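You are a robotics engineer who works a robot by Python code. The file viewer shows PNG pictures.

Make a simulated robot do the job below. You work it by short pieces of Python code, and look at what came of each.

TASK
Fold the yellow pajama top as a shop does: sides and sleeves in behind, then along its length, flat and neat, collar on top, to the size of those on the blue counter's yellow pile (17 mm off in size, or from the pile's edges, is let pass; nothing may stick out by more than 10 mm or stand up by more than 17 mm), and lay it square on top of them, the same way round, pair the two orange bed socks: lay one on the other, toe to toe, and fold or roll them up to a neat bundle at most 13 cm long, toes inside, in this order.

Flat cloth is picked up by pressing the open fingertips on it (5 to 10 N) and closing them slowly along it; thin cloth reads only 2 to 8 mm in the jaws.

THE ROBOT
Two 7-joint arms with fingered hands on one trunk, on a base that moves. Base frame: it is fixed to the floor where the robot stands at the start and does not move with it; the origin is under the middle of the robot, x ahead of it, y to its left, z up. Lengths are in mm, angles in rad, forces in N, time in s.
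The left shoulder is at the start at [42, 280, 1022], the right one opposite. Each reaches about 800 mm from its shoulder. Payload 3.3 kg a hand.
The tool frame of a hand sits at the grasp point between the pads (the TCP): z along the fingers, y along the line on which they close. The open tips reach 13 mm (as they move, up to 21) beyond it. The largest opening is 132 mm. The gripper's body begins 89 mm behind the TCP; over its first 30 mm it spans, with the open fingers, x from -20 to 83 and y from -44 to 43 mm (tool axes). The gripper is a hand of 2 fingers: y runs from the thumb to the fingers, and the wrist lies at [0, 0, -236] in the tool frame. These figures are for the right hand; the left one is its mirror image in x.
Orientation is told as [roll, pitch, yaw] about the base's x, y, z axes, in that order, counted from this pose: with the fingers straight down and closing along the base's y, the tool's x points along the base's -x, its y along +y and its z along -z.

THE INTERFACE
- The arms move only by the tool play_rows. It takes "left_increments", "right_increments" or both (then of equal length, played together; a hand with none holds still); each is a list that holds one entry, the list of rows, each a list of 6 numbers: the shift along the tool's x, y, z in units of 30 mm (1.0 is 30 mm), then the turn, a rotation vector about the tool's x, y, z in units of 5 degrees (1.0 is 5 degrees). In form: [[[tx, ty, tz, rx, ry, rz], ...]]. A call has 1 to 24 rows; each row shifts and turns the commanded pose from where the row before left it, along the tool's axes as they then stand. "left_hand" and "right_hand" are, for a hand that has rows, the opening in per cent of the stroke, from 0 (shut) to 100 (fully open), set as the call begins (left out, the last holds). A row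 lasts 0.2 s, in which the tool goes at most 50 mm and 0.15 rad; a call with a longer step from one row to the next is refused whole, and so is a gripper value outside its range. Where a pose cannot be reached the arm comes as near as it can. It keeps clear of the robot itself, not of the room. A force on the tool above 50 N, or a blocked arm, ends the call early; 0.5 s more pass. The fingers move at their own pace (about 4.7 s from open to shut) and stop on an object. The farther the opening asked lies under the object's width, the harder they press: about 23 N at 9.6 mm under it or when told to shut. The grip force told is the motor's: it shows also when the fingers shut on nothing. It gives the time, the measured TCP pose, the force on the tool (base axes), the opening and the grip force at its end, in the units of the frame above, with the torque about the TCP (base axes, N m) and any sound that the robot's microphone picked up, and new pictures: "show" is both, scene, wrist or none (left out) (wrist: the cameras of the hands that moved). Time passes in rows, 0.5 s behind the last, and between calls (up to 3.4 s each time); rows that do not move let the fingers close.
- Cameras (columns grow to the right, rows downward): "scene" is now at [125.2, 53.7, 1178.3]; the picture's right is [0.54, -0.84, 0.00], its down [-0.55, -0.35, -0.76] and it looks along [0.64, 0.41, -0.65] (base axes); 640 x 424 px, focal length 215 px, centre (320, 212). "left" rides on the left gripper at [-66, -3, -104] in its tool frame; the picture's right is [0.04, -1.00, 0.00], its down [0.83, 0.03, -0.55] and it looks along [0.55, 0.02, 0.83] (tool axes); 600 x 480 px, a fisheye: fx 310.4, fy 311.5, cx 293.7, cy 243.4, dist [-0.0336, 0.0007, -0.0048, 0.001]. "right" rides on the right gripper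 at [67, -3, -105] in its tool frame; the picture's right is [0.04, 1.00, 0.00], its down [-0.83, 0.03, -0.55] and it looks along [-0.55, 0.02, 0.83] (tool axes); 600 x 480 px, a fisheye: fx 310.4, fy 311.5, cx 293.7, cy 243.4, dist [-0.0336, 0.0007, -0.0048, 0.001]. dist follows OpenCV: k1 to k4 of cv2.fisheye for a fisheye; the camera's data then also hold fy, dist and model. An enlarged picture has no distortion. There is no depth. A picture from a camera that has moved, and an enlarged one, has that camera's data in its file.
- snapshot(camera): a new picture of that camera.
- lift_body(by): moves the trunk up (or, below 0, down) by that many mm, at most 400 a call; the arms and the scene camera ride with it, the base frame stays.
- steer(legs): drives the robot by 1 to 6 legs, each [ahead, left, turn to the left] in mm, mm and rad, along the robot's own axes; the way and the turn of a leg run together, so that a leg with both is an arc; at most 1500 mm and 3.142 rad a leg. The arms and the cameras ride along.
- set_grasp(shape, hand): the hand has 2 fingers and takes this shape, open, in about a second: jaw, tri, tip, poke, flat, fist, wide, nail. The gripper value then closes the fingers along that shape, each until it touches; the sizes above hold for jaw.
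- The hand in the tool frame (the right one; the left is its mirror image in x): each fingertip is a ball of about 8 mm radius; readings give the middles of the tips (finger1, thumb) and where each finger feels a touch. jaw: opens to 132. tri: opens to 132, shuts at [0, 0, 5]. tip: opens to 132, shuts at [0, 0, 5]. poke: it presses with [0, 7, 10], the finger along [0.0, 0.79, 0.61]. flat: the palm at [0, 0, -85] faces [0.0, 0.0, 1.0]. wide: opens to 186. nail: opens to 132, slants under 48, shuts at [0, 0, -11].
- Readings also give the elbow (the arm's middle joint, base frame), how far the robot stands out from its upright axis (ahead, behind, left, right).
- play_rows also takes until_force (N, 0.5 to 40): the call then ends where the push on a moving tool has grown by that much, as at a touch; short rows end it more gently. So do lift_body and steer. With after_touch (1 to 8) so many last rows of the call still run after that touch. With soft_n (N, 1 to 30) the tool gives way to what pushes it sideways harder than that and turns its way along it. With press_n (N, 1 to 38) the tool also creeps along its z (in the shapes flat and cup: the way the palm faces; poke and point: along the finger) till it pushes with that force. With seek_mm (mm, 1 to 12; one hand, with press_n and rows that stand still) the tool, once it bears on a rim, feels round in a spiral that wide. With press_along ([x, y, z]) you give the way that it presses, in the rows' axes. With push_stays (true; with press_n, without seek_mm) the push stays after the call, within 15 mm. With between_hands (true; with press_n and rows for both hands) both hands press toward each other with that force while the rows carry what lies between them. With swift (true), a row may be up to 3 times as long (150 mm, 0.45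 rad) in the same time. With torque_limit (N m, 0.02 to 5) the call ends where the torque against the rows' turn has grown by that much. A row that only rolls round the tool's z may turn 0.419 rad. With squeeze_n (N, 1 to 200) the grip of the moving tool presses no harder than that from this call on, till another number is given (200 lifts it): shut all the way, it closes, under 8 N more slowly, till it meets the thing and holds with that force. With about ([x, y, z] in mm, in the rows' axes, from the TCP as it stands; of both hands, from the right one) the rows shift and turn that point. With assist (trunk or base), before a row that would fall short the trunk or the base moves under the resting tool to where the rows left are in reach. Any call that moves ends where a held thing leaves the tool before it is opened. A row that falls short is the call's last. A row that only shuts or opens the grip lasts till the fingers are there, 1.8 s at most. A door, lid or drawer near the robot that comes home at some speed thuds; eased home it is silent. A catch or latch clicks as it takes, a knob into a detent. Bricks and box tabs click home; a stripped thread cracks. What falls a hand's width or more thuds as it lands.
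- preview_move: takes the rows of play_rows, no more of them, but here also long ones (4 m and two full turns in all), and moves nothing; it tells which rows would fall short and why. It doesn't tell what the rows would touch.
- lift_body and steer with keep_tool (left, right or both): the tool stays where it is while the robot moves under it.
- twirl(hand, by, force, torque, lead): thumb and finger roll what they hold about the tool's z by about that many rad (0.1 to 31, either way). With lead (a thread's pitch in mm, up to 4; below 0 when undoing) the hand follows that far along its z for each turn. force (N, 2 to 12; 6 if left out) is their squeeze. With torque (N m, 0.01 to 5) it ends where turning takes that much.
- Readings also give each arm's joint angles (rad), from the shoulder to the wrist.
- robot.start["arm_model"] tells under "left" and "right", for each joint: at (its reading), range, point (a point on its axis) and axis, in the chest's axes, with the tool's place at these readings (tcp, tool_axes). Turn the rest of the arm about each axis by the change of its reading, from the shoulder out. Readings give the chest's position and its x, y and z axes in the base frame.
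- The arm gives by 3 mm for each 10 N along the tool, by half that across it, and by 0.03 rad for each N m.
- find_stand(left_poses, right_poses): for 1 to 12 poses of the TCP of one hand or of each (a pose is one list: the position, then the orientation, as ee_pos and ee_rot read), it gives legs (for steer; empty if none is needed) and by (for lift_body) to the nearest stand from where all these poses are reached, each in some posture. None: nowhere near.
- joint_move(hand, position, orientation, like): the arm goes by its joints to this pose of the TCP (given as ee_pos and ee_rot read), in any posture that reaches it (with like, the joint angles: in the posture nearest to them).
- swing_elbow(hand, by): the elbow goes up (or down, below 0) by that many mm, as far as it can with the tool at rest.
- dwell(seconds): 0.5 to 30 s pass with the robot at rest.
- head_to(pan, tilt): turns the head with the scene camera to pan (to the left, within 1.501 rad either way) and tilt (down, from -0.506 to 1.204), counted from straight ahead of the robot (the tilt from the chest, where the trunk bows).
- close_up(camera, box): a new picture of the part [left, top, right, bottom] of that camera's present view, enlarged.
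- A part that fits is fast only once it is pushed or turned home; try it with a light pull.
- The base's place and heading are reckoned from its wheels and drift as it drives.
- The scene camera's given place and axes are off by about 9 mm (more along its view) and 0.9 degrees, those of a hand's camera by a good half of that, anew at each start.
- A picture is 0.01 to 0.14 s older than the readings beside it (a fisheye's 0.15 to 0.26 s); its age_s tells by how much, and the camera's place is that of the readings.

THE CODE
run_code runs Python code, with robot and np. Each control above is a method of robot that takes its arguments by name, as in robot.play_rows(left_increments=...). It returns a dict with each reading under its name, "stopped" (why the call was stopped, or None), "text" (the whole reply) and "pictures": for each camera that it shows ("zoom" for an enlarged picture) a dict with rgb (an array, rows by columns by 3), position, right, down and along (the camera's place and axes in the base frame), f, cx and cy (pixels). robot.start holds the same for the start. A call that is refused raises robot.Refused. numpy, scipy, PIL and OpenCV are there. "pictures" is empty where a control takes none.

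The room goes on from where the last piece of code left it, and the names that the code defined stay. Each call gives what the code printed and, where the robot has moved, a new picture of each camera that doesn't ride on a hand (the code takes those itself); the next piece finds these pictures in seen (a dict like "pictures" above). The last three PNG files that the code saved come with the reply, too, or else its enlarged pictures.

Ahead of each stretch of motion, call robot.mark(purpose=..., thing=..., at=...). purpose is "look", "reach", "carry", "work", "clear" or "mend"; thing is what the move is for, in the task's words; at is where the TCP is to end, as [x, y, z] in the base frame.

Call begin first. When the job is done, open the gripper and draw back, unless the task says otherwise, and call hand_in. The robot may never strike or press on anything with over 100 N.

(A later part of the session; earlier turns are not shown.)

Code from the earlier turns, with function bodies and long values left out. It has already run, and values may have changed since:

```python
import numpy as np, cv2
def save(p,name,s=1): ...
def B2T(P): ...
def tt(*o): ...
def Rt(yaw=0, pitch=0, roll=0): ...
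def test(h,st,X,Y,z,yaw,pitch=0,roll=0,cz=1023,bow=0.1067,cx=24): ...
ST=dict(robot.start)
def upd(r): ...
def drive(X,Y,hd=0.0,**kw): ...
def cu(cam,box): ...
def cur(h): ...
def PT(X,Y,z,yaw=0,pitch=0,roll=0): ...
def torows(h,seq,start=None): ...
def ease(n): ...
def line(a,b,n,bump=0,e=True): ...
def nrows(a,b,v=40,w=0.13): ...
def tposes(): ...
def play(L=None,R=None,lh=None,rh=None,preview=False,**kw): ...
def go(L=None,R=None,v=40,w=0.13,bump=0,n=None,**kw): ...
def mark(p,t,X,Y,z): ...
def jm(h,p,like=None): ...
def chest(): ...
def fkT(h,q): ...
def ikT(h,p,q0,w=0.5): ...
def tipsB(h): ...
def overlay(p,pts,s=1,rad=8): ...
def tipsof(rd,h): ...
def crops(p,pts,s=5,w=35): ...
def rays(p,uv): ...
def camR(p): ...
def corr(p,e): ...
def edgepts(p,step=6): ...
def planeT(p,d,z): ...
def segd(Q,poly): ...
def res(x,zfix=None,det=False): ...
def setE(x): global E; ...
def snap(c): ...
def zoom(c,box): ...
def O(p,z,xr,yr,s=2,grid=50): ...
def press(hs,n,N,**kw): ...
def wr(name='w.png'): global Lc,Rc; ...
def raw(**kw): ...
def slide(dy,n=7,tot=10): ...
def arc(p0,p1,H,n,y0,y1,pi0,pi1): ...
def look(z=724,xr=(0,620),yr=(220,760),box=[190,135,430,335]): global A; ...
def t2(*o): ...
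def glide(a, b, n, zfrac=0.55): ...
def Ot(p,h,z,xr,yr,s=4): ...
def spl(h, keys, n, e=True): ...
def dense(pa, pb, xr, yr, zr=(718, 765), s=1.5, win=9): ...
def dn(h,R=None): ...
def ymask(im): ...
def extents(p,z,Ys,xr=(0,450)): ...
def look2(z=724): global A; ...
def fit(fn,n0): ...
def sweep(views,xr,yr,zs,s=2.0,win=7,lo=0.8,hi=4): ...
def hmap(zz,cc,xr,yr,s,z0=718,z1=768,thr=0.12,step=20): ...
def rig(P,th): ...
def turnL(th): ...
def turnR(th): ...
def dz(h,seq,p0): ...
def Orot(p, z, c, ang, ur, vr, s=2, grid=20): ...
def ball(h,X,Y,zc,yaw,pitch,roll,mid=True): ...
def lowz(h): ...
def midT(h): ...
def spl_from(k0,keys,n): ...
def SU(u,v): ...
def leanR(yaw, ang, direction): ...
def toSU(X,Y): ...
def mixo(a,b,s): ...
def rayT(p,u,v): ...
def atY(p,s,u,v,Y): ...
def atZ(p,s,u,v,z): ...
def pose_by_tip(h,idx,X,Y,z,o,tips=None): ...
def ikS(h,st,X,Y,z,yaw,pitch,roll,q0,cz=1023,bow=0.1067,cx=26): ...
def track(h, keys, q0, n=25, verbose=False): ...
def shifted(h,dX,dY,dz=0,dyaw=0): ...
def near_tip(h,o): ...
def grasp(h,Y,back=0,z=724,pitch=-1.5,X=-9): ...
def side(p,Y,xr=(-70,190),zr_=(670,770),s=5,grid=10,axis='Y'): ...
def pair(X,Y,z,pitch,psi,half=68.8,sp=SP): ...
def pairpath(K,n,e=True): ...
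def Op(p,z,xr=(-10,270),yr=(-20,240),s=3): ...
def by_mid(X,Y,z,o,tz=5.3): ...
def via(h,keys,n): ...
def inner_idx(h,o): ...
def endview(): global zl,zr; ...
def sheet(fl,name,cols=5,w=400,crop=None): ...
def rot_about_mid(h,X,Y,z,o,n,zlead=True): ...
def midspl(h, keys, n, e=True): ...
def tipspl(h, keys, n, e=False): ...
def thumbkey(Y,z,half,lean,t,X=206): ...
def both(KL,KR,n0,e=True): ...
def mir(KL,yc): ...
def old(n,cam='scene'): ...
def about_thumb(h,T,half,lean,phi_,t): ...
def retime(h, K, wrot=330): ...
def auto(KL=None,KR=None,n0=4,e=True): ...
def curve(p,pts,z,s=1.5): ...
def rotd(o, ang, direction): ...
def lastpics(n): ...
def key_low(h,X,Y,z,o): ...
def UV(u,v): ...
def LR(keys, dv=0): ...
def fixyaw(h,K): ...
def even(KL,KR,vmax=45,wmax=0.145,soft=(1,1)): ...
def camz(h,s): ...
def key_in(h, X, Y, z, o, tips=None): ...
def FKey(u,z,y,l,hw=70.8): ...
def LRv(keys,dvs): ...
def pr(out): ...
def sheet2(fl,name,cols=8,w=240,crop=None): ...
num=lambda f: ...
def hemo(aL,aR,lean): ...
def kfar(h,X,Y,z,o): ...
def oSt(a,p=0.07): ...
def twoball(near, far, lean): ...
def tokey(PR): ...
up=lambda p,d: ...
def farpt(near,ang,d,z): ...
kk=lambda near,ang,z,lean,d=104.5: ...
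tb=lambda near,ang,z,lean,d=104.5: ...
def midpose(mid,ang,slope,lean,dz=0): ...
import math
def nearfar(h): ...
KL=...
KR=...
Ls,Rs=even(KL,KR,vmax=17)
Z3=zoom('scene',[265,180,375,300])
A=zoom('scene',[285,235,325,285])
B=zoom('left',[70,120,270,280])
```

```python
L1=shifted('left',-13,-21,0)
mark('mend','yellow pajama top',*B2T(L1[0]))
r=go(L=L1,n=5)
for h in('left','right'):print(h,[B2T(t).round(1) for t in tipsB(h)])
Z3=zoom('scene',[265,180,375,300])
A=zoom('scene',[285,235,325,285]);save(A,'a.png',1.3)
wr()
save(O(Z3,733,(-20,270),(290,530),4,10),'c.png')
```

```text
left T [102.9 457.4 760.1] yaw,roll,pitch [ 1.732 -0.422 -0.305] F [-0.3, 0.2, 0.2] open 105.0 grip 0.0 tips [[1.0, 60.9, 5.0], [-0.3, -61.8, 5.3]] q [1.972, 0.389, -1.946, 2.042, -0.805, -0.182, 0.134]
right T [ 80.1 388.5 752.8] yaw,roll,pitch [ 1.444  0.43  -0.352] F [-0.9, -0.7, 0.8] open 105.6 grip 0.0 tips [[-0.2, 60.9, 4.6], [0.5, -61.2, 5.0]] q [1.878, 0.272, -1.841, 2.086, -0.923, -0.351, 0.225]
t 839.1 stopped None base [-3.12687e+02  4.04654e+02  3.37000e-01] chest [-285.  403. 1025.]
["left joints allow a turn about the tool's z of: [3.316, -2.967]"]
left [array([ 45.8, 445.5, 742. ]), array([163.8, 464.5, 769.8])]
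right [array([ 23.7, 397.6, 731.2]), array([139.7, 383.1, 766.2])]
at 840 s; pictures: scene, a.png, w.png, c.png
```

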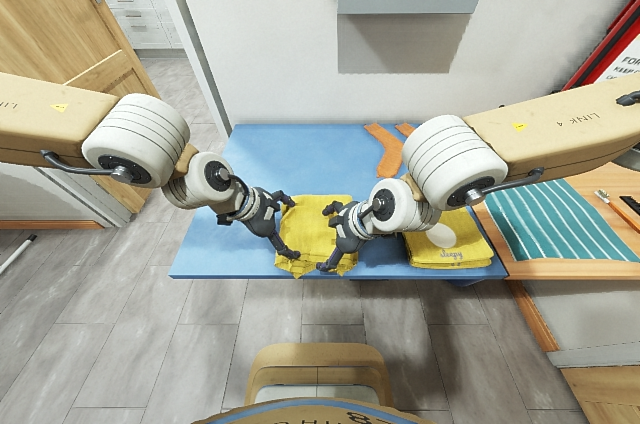

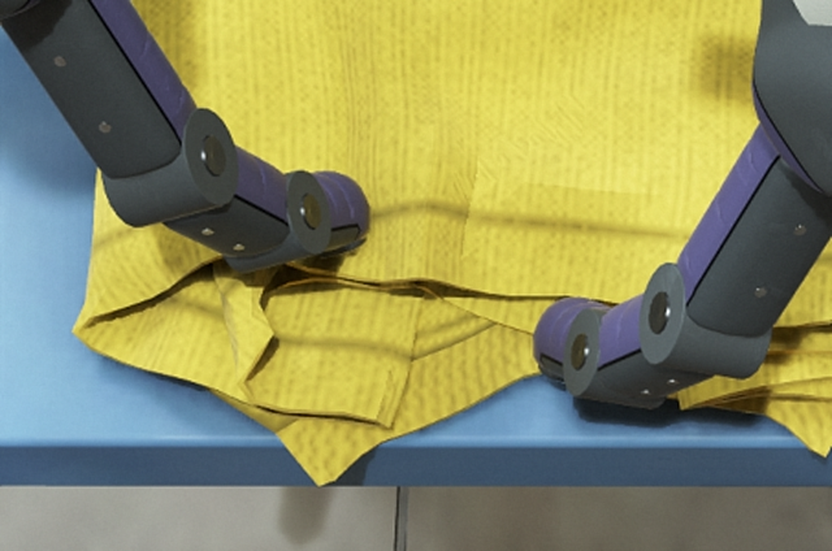

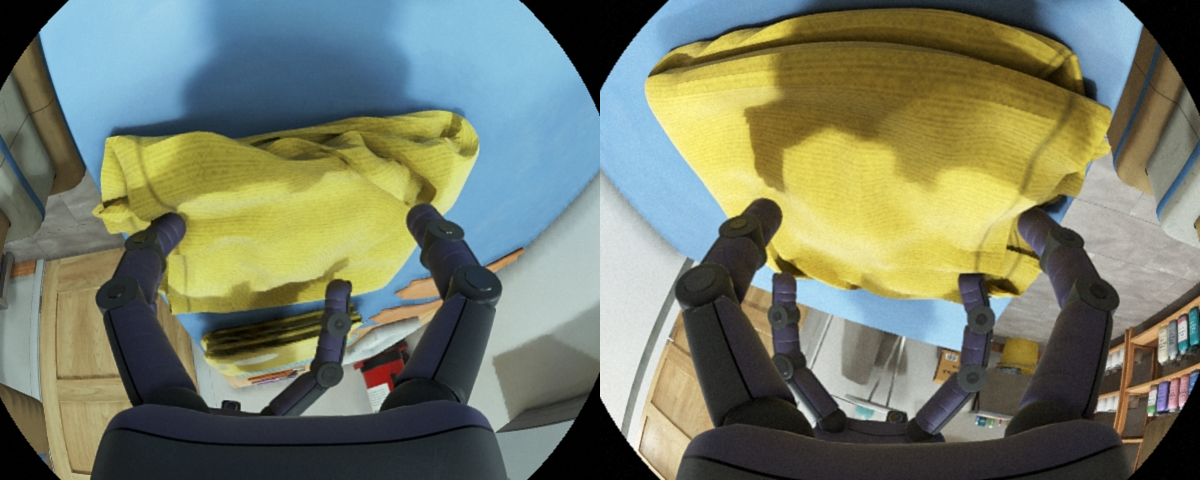

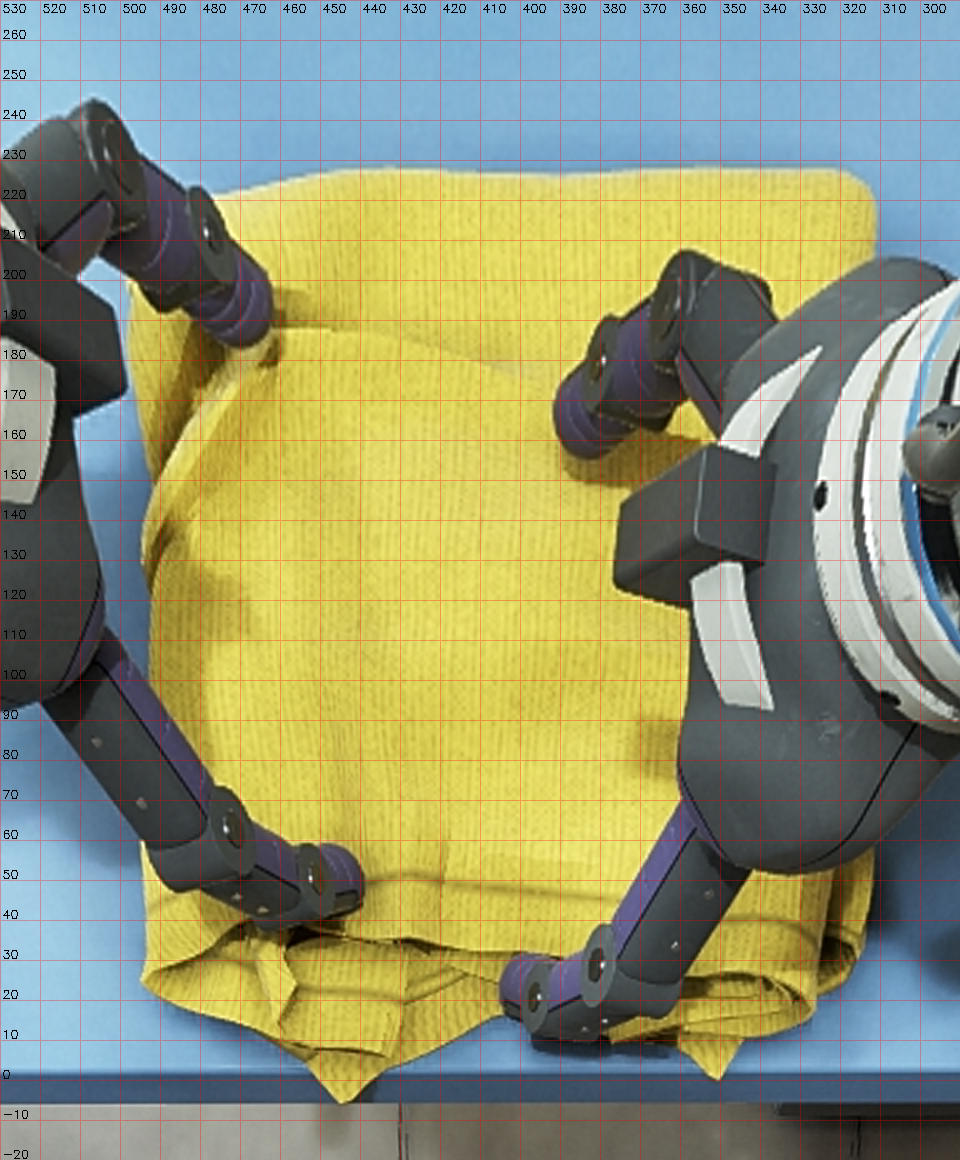

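```python
KL=[kk((45.5,445.5,755),0.16,783,0.44,122.5),kk((42,443,766),0.17,795,0.42,122.5),kk((22,418,763),0.22,797,0.38,122.5),kk((20,409,746),0.25,783,0.36,122.5),kk((21,409,730.7),0.25,769,0.36,122.5)]
KR=[kk((22.5,397.6,748),-0.12,782,-0.45,122),kk((23,393,766),-0.11,795,-0.45,122),kk((50,368,768),-0.06,792,-0.44,122),kk((56,364,756),-0.05,779,-0.43,122),kk((56,364,740.5),-0.05,764,-0.43,122)]
mark('mend','yellow pajama top',*KR[-1][:3])
Ls,Rs=even(KL,KR,vmax=16)
r=play(Ls,Rs)
for h in('left','right'):print(h,[B2T(t).round(1) for t in tipsB(h)])
Z3=zoom('scene',[265,180,375,300])
wr()
save(O(Z3,733,(-20,270),(290,530),4,10),'c.png')
```

```text
left T [ 75.8 423.5 754.2] yaw,roll,pitch [ 1.819 -0.288 -0.393] F [-0.1, 0.3, 0.0] open 105.0 grip 0.1 tips [[1.0, 60.9, 5.0], [-0.3, -61.8, 5.3]] q [2.032, 0.087, -1.939, 2.082, -0.981, -0.316, 0.569]
right T [115.  358.3 756.8] yaw,roll,pitch [ 1.514  0.429 -0.219] F [-0.7, -0.4, 0.8] open 105.6 grip 0.0 tips [[-0.2, 60.9, 4.6], [0.5, -61.2, 5.0]] q [1.888, 0.379, -1.848, 1.894, -0.88, -0.058, -0.04]
t 841.6 stopped None base [-3.12687e+02  4.04654e+02  3.37000e-01] chest [-285.  403. 1026.]
["left joints allow a turn about the tool's z of: [3.665, -2.443]", "right joints allow a turn about the tool's z of: [3.142, -3.142]"]
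left [array([ 21.6, 406.8, 731.5]), array([134.7, 436.8, 768.3])]
right [array([ 56.2, 363.6, 741. ]), array([175.9, 356.8, 764. ])]
at 842 s; pictures: scene, w.png, c.png
```

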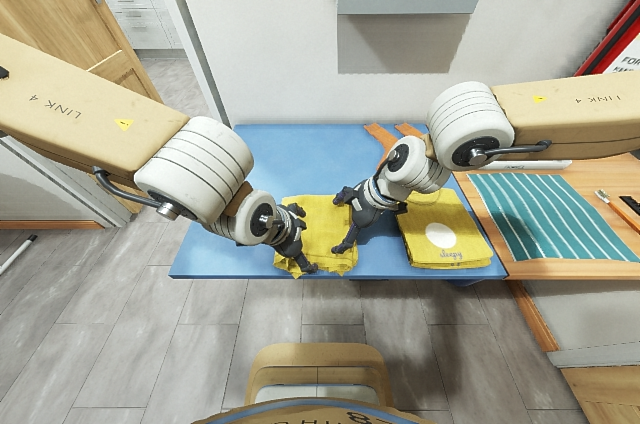

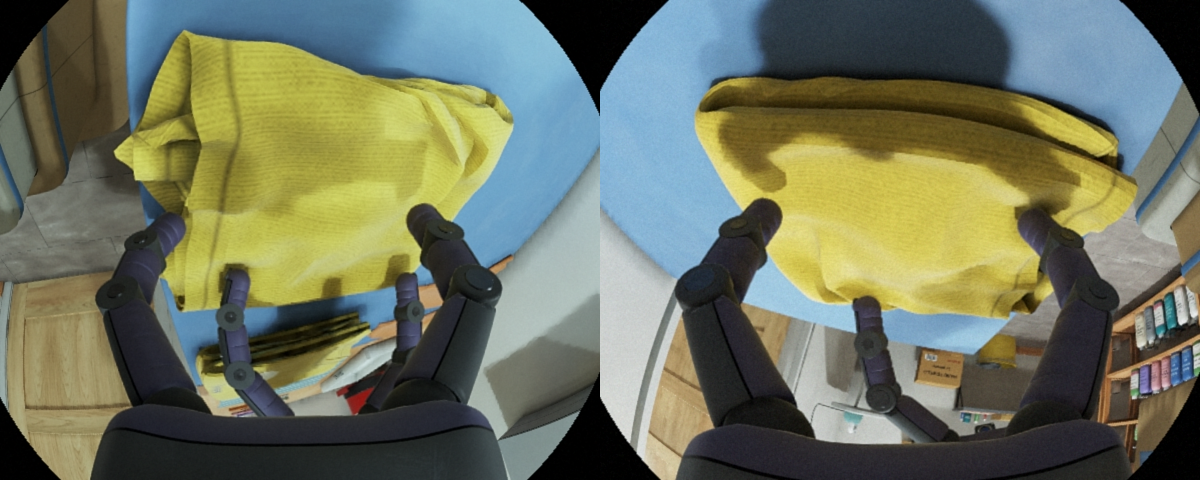

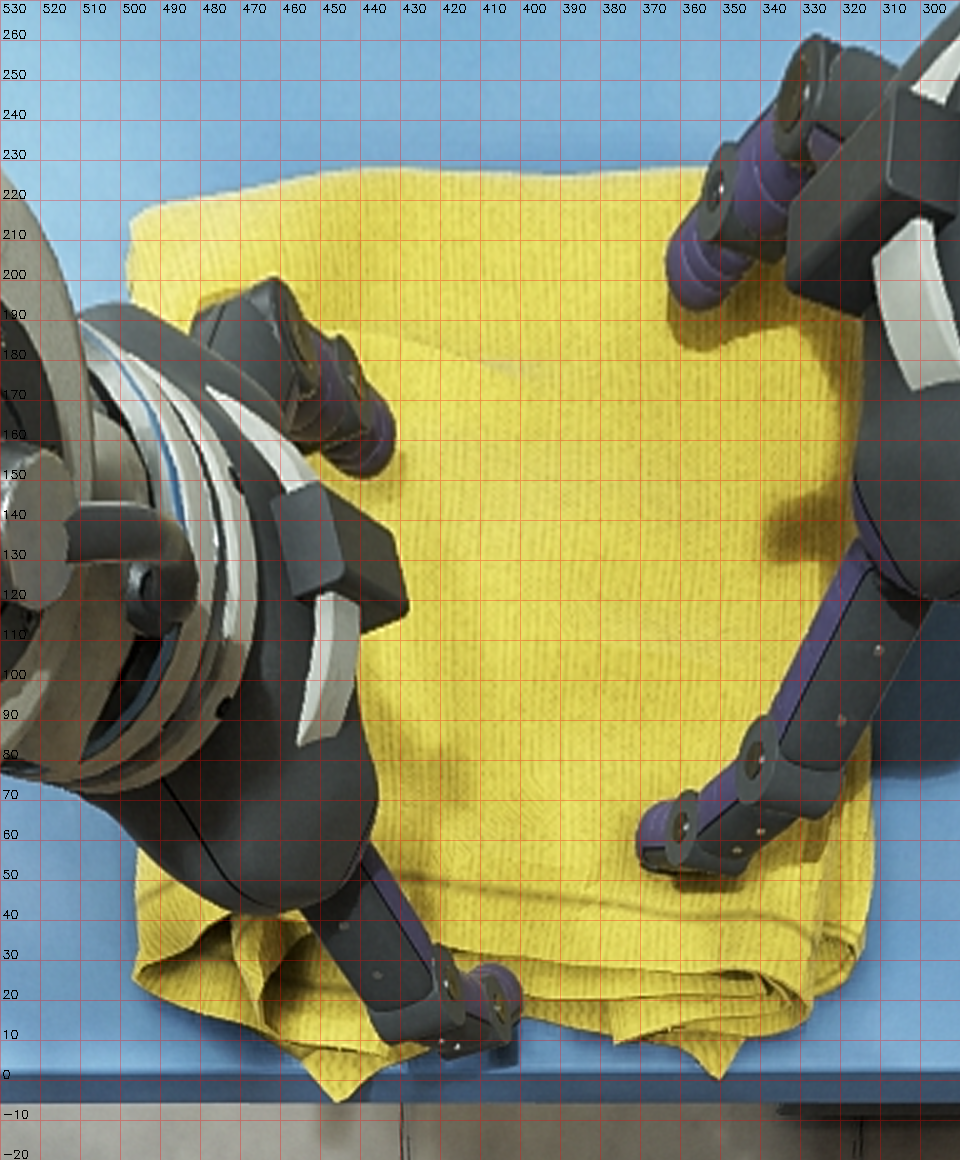

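```python
Lp=shifted('left',0.5,0,-2.0);R1=shifted('right',2,-28,-0.5)
mark('mend','yellow pajama top',*B2T(R1[0]))
Ls=[Lp]*7;Rs=[cur('right')]+line(cur('right'),R1,6,0)
r=play(Ls,Rs)
for h in('left','right'):print(h,[B2T(t).round(1) for t in tipsB(h)])
Z3=zoom('scene',[265,180,375,300])
wr()
save(O(Z3,733,(-20,270),(290,530),4,10),'c.png')
```

```text
left T [ 75.6 423.4 753.5] yaw,roll,pitch [ 1.819 -0.291 -0.392] F [-0.5, 0.6, 4.0] open 106.8 grip 0.1 tips [[-0.1, 60.1, 5.7], [-0.3, -61.8, 5.3]] q [2.026, 0.093, -1.939, 2.08, -0.976, -0.316, 0.562]
right T [116.9 330.3 756.1] yaw,roll,pitch [ 1.511  0.431 -0.22 ] F [-1.0, -0.1, 0.7] open 105.6 grip 0.1 tips [[-0.2, 60.9, 4.6], [0.5, -61.2, 5.0]] q [1.888, 0.473, -1.857, 1.932, -0.876, -0.047, -0.096]
t 843.5 stopped None base [-3.12687e+02  4.04654e+02  3.37000e-01] chest [-285.  403. 1026.]
["left joints allow a turn about the tool's z of: [3.665, -2.443]", "right joints allow a turn about the tool's z of: [3.142, -3.142]"]
left [array([ 22.2, 407.8, 730.1]), array([134.5, 436.7, 767.6])]
right [array([ 58.2, 335.7, 740.3]), array([177.9, 328.6, 763.3])]
at 844 s; pictures: scene, w.png, c.png
```

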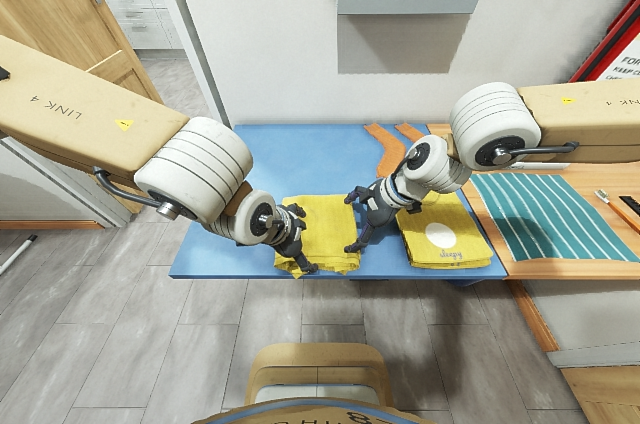

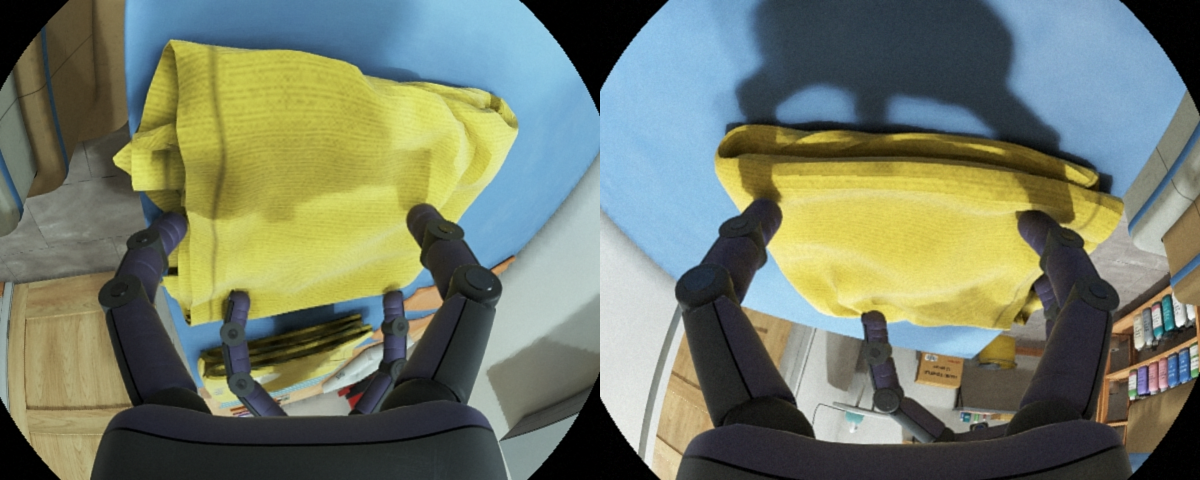

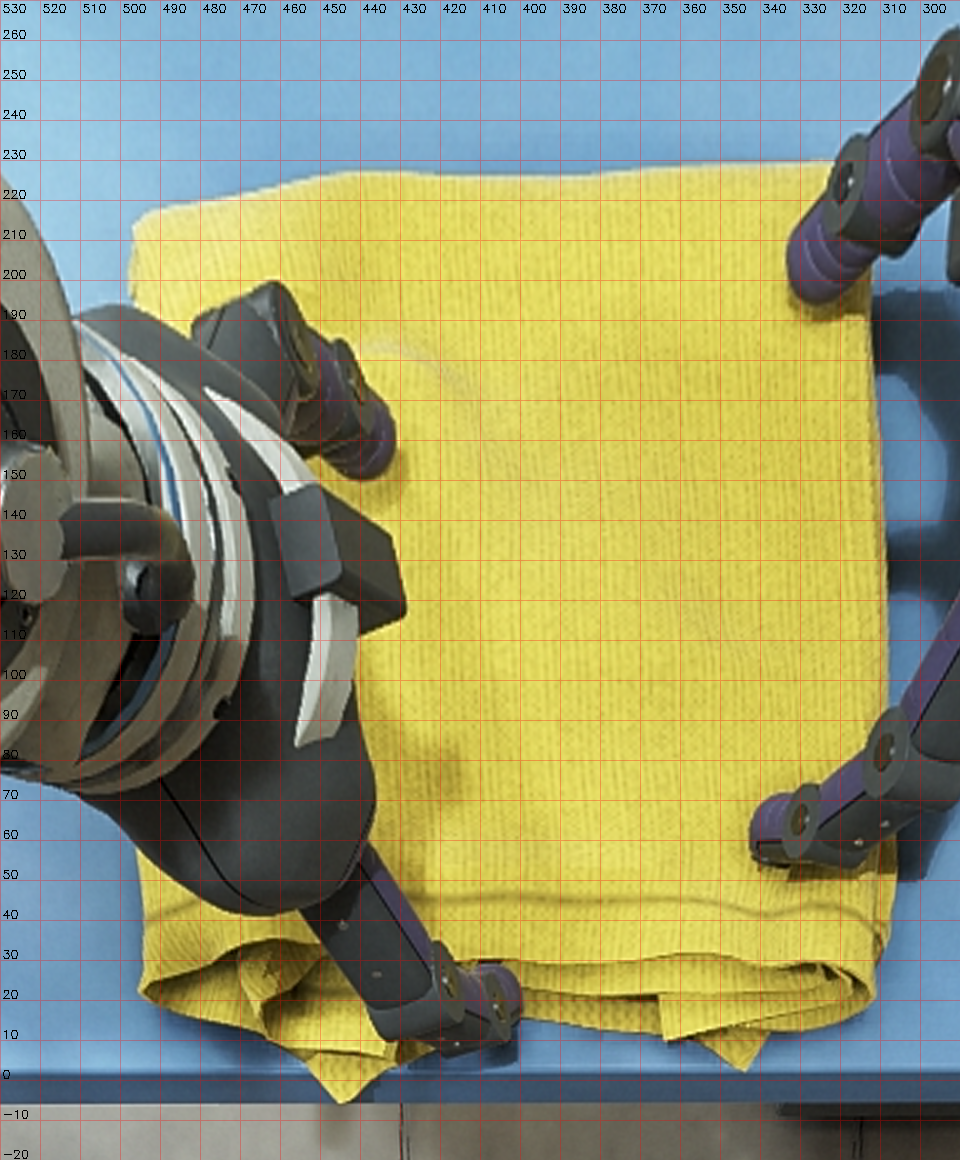

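```python
KL=[kk((21,408,747),0.25,785,0.36,122.5),kk((22,411,767),0.22,800,0.35,122.5),kk((66,452,772),0.05,782,0.32,122.5),kk((78,461,760),0.0,762,0.3,122.5),kk((78,461,742),0.0,743,0.3,122.5)]
KR=[kk((58,335.7,752),-0.06,775,-0.43,122),kk((59,336,764),-0.05,784,-0.41,122),kk((75,342,767),-0.01,775,-0.33,122),kk((78,343,758),0.0,760,-0.3,122),kk((78,343,742),0.0,743,-0.3,122)]
mark('reach','yellow pajama top',*KL[-1][:3])
Ls,Rs=even(KL,KR,vmax=22);print(len(Ls))
r=play(Ls,Rs)
r=press(['left','right'],4,3.5)
for h in('left','right'):print(h,[B2T(t).round(1) for t in tipsB(h)])
Z3=zoom('scene',[265,180,375,300])
wr()
save(O(Z3,733,(-20,270),(290,530),4,10),'c.png')
```

```text
8
left T [140.  463.5 747.5] yaw,roll,pitch [ 1.573 -0.295 -0.012] F [0.4, -0.2, 0.6] open 106.2 grip 0.0 tips [[0.1, 59.1, 5.2], [-0.3, -61.8, 5.3]] q [1.977, 0.183, -2.026, 1.506, -0.883, 0.37, -0.154]
right T [139.  341.8 747.3] yaw,roll,pitch [ 1.577  0.293 -0.005] F [-0.7, -0.3, 0.9] open 105.6 grip 0.0 tips [[-0.2, 60.9, 4.6], [0.5, -61.2, 5.0]] q [1.909, 0.216, -1.904, 1.487, -1.011, 0.321, -0.225]
t 845.7 stopped None base [-3.12687e+02  4.04654e+02  3.37000e-01] chest [-284.  403. 1026.]
["left joints allow a turn about the tool's z of: [3.142, -3.316]", "right joints allow a turn about the tool's z of: [3.316, -3.142]"]
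left T [140.2 463.2 744.9] yaw,roll,pitch [ 1.575 -0.295 -0.013] F [0.2, 0.5, 1.7] open 105.9 grip 0.1 tips [[-0.2, 60.7, 5.2], [0.1, -61.3, 4.5]] q [1.972, 0.182, -2.028, 1.503, -0.88, 0.365, -0.155]
right T [138.9 342.4 745. ] yaw,roll,pitch [ 1.577  0.295 -0.005] F [-0.7, -0.2, 1.1] open 105.3 grip 0.0 tips [[-0.2, 60.9, 4.6], [0.5, -61.2, 5.0]] q [1.904, 0.215, -1.904, 1.487, -1.007, 0.314, -0.225]
t 847.0 stopped None base [-3.12687e+02  4.04654e+02  3.37000e-01] chest [-284.  403. 1026.]
["left joints allow a turn about the tool's z of: [3.142, -3.491]", "right joints allow a turn about the tool's z of: [3.316, -3.142]"]
left [array([ 79.6, 461.6, 739.2]), array([201.6, 462. , 741.3])]
right [array([ 78.1, 343.6, 740.2]), array([200.2, 343.8, 740.5])]
at 847 s; pictures: scene, w.png, c.png
```

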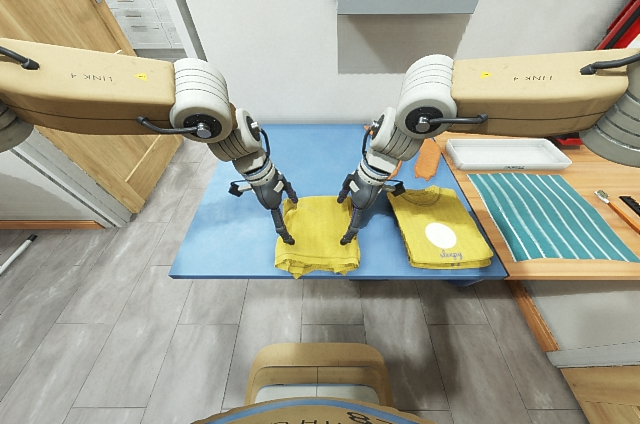

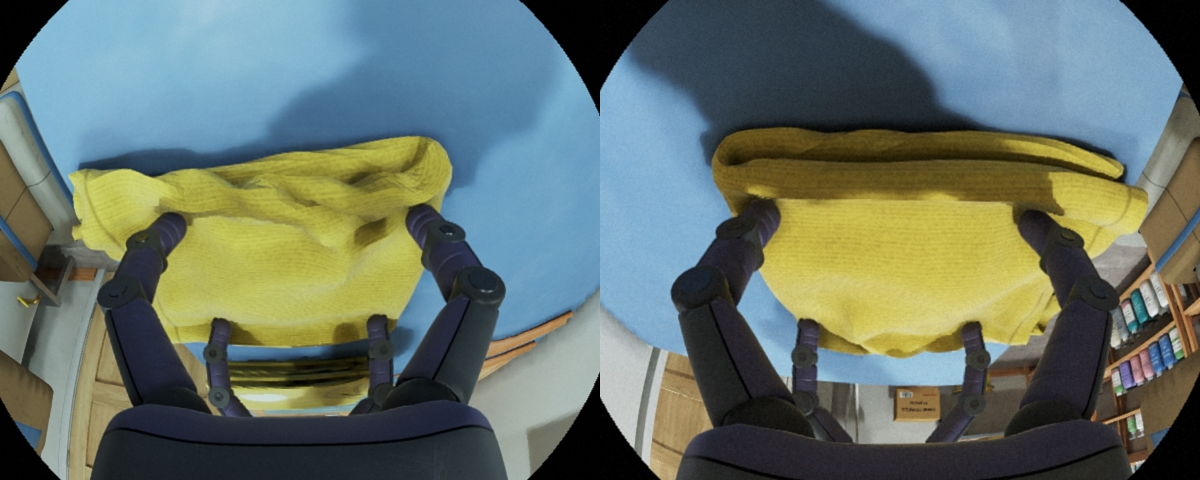

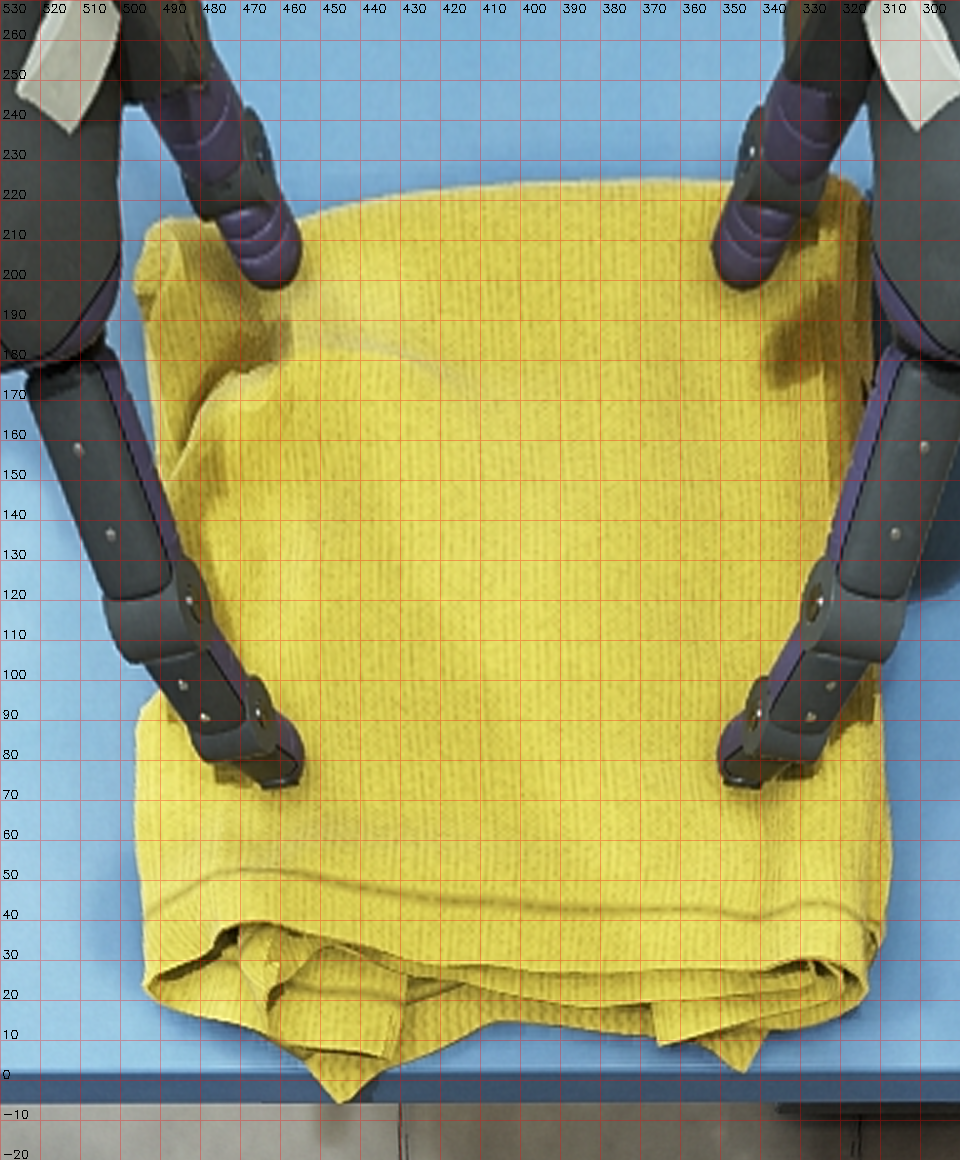

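```python
L1=shifted('left',-60,0,0);R1=shifted('right',-62,0,0)
mark('work','yellow pajama top',*B2T(L1[0]))
Ls=[cur('left')]*6+line(cur('left'),L1,8,0);Rs=[cur('right')]*6+line(cur('right'),R1,8,0)
r=play(Ls,Rs,press_n=3.5)
for h in('left','right'):print(h,[B2T(t).round(1) for t in tipsB(h)])
Z3=zoom('scene',[265,195,375,325]);save(Z3,'a.png')
wr()
save(O(Z3,733,(-90,200),(290,530),4,10),'c.png')
```

```text
left T [ 79.6 461.8 741.7] yaw,roll,pitch [ 1.575 -0.295 -0.013] F [0.8, 0.3, 3.5] open 105.6 grip 0.1 tips [[-0.2, 60.7, 5.2], [0.1, -61.3, 4.5]] q [1.972, 0.26, -1.96, 1.812, -0.902, 0.197, 0.021]
right T [ 76.7 344.2 741.5] yaw,roll,pitch [ 1.577  0.295 -0.005] F [0.0, -0.2, 3.5] open 108.0 grip 5.7 tips [[-0.1, 61.3, 5.8], [0.5, -61.2, 5.0]] q [1.89, 0.293, -1.834, 1.812, -1.03, 0.155, -0.021]
t 850.3 stopped None base [-3.12687e+02  4.04654e+02  3.37000e-01] chest [-285.  403. 1026.]
["left joints allow a turn about the tool's z of: [3.142, -3.142]", "right joints allow a turn about the tool's z of: [3.142, -3.142]"]
left [array([ 18.9, 460.2, 736. ]), array([140.9, 460.6, 738.1])]
right [array([ 15.5, 345.6, 735.6]), array([137.9, 345.5, 737. ])]
at 851 s; pictures: scene, a.png, w.png, c.png
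```

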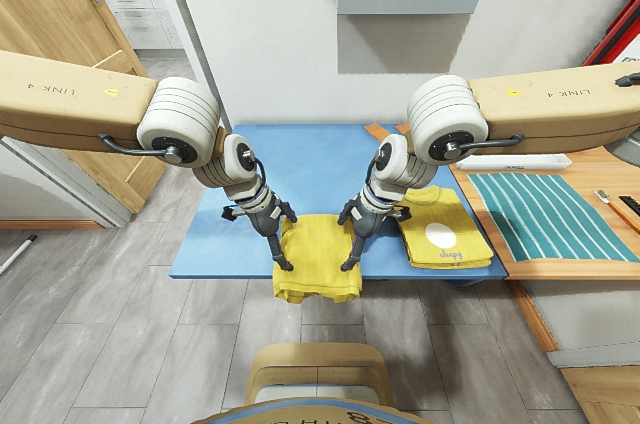

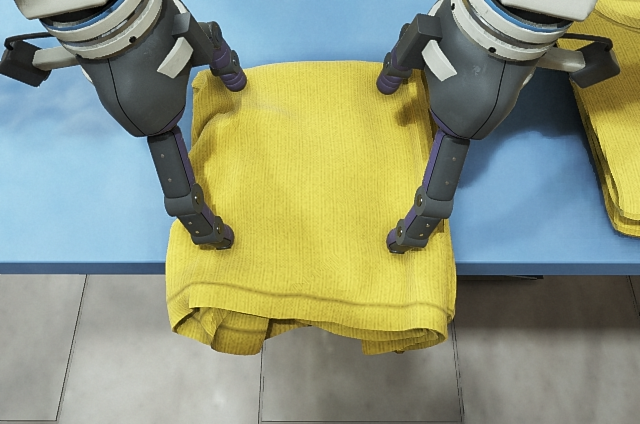

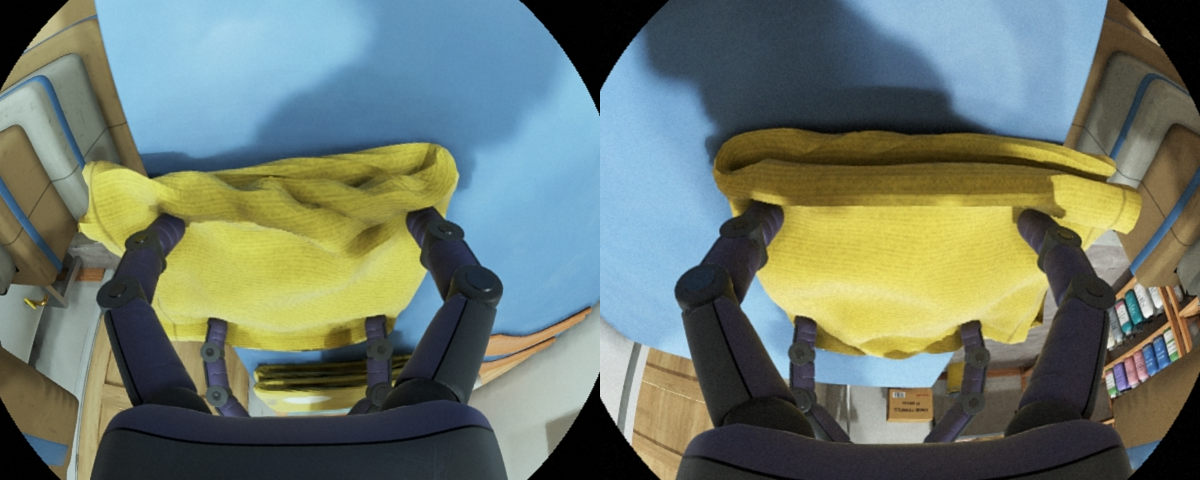

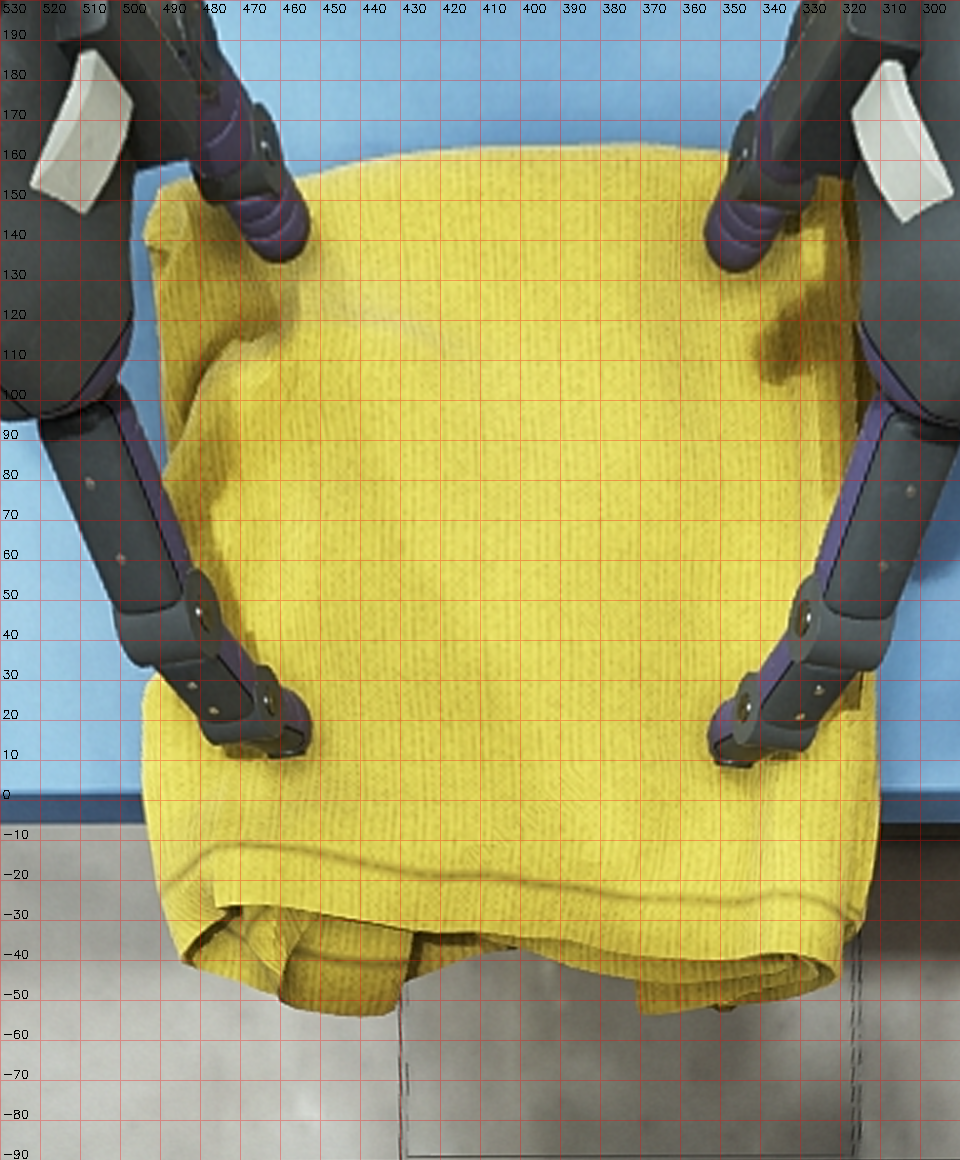

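```python
YC=402
mL,mR=midT('left'),midT('right');print(mL,mR)
KL=[(mL[0],mL[1],760,1.575,-0.02,-0.3),(mL[0],mL[1]+10,790,1.573,-0.1,-0.34),(mL[0]+15,YC+110,825,1.571,-0.4,-0.45)]
KR=[(mR[0],mR[1],760,1.577,-0.02,0.3),(mR[0],mR[1]-10,790,1.573,-0.1,0.34),(mR[0]+15,YC-110,825,1.571,-0.4,0.45)]
Ls,Rs=even(KL,KR,vmax=35);print(len(Ls))
r=play(Ls,Rs,preview=True)
for h,sg in(('left',1),('right',-1)):
    q0=ST[h+'_joints'] if h+'_joints' in ST else None
    print([k for k in ST if 'joint' in k])
    break
```

```text
[ 79.92013868 460.40526491 737.04875113] [ 76.70140207 345.56932431 736.27491217]
5
every row is in reach
left fingertips at the last pose, as now bent (base frame): [[283.0, 524.0, 800.0], [389.0, 562.0, 849.0]]
right fingertips at the last pose, as now bent (base frame): [[356.0, 317.0, 801.0], [453.0, 350.0, 845.0]]
['left_joint angles', 'right_joint angles', "right joints allow a turn about the tool's z of", "left joints allow a turn about the tool's z of"]
at 851 s; pictures: scene
```

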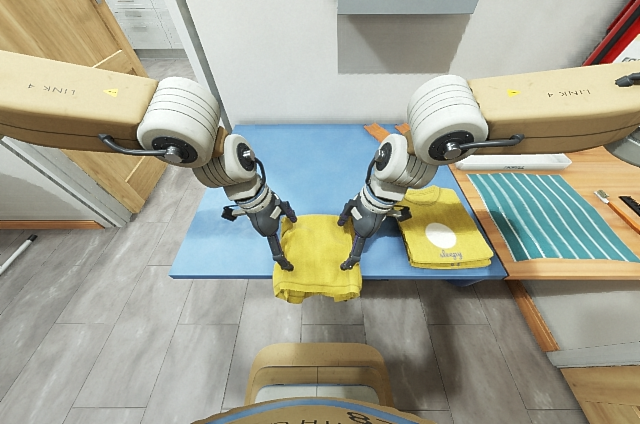

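```python
mark('reach','yellow pajama top',-9.5,YC+62,718)
Ls,Rs=even(KL,KR,vmax=28)
r=play(Ls,Rs)
r=drive(-490,402);tposes()
Z3=zoom('scene',[270,130,370,230]);save(Z3,'a.png')
mL,mR=midT('left'),midT('right');print(mL,mR)
KL=[(-60,YC+135,790,1.571,-0.85,-0.6),(-45,YC+145,742,1.571,-1.3,-0.68),(-22,YC+128,720,1.571,-1.55,-0.7)]
KR=[(-60,YC-135,790,1.571,-0.85,0.6),(-45,YC-145,742,1.571,-1.3,0.68),(-22,YC-128,720,1.571,-1.55,0.7)]
Ls,Rs=even(KL,KR,vmax=35);print(len(Ls))
r=play(Ls,Rs,preview=True)
```

```text
left T [ 93.5 514.6 828.2] yaw,roll,pitch [ 1.567 -0.456 -0.397] F [-0.2, 0.1, -0.1] open 102.3 grip 0.0 tips [[-1.0, 60.4, 4.8], [-0.2, -60.6, 3.2]] q [2.15, 0.661, -1.899, 2.272, -0.855, -0.126, -0.052]
right T [ 89.5 288.6 828.1] yaw,roll,pitch [ 1.57   0.452 -0.401] F [-1.0, -0.4, 0.5] open 104.4 grip 0.2 tips [[0.2, 61.0, 5.0], [0.2, -62.6, 5.5]] q [2.026, 0.702, -1.717, 2.3, -1.005, -0.147, -0.044]
t 852.7 stopped None base [-3.12687e+02  4.04654e+02  3.37000e-01] chest [-285.  403. 1025.]
["left joints allow a turn about the tool's z of: [2.967, -2.967]", "right joints allow a turn about the tool's z of: [2.967, -2.967]"]
left T [-84.1 510.5 828.4] yaw,roll,pitch [ 1.566 -0.456 -0.401] F [0.0, 0.2, 0.0] open 102.3 grip 0.0 tips [[-1.0, 60.4, 4.8], [-0.2, -60.6, 3.2]] q [2.15, 0.66, -1.897, 2.279, -0.857, -0.134, -0.049]
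right T [-87.3 285.4 828.5] yaw,roll,pitch [ 1.57   0.451 -0.399] F [-0.8, -0.8, 0.6] open 104.4 grip 0.1 tips [[0.2, 61.0, 5.0], [0.2, -62.6, 5.5]] q [2.026, 0.698, -1.717, 2.297, -1.007, -0.143, -0.04]
t 854.5 stopped None base [-4.89030e+02  3.96716e+02  3.38000e-01] chest [-462.  399. 1025.]
[-82.52091592 509.31038968 824.89019292] [-84.72471934 287.54148912 824.37743159]
10
every row is in reach
left fingertips at the last pose, as now bent (base frame): [[218.0, 521.0, 660.0], [220.0, 522.0, 781.0]]
right fingertips at the last pose, as now bent (base frame): [[303.0, 279.0, 659.0], [305.0, 280.0, 782.0]]
at 855 s; pictures: scene, a.png
```

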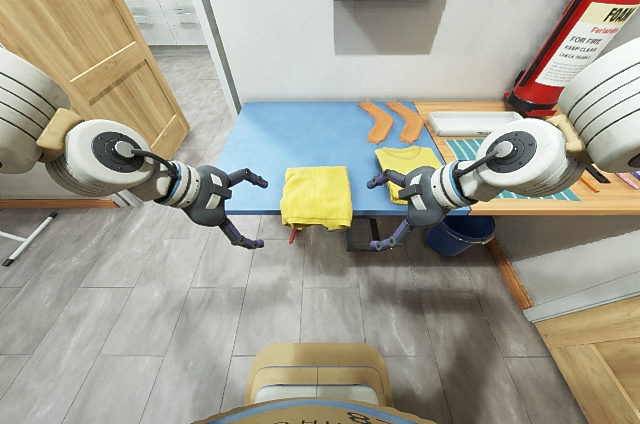

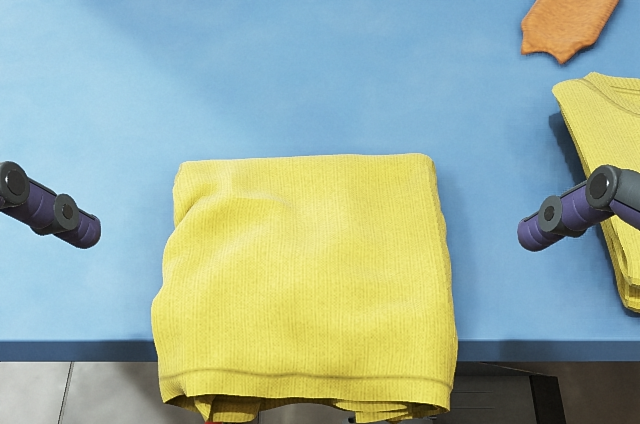

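```python
r=play(Ls,Rs,lh=47,rh=47)
Z3=zoom('scene',[270,160,370,250]);save(O(Z3,733,(-90,200),(250,550),3.5,10),'a.png')
wr()
A=zoom('left',[190,110,410,330]);B=zoom('right',[190,110,410,330]);save(np.hstack([A['rgb'],B['rgb']]),'b.png',1.3)
for h in('left','right'):print(h,[B2T(t).round(1) for t in tipsB(h)])
```

```text
left T [-25.5 532.9 719.7] yaw,roll,pitch [ 1.571 -0.7   -1.553] F [-0.8, -0.3, -0.2] open 61.8 grip 0.0 tips [[-0.1, 39.4, 5.3], [0.1, -38.9, 5.2]] q [0.895, 0.806, -1.95, 1.792, 0.932, -0.047, -2.248]
right T [-26.3 271.  720.2] yaw,roll,pitch [ 1.572  0.701 -1.553] F [-1.0, -1.2, 1.5] open 61.8 grip 0.1 tips [[0.2, 39.0, 5.1], [0.1, -40.1, 5.4]] q [0.784, 0.824, -1.778, 1.812, 0.831, -0.023, -2.306]
t 857.1 stopped None base [-4.88809e+02  3.96745e+02  3.38000e-01] chest [-463.  399. 1025.]
["left joints allow a turn about the tool's z of: [0.873, -5.411]", "right joints allow a turn about the tool's z of: [5.585, -0.698]"]
left [array([-22.1, 529.6, 680.2]), array([-20.9, 529.5, 758.5])]
right [array([-22.9, 274.1, 681.1]), array([-21.4, 274.5, 760.2])]
at 857 s; pictures: scene, a.png, w.png, b.png
```

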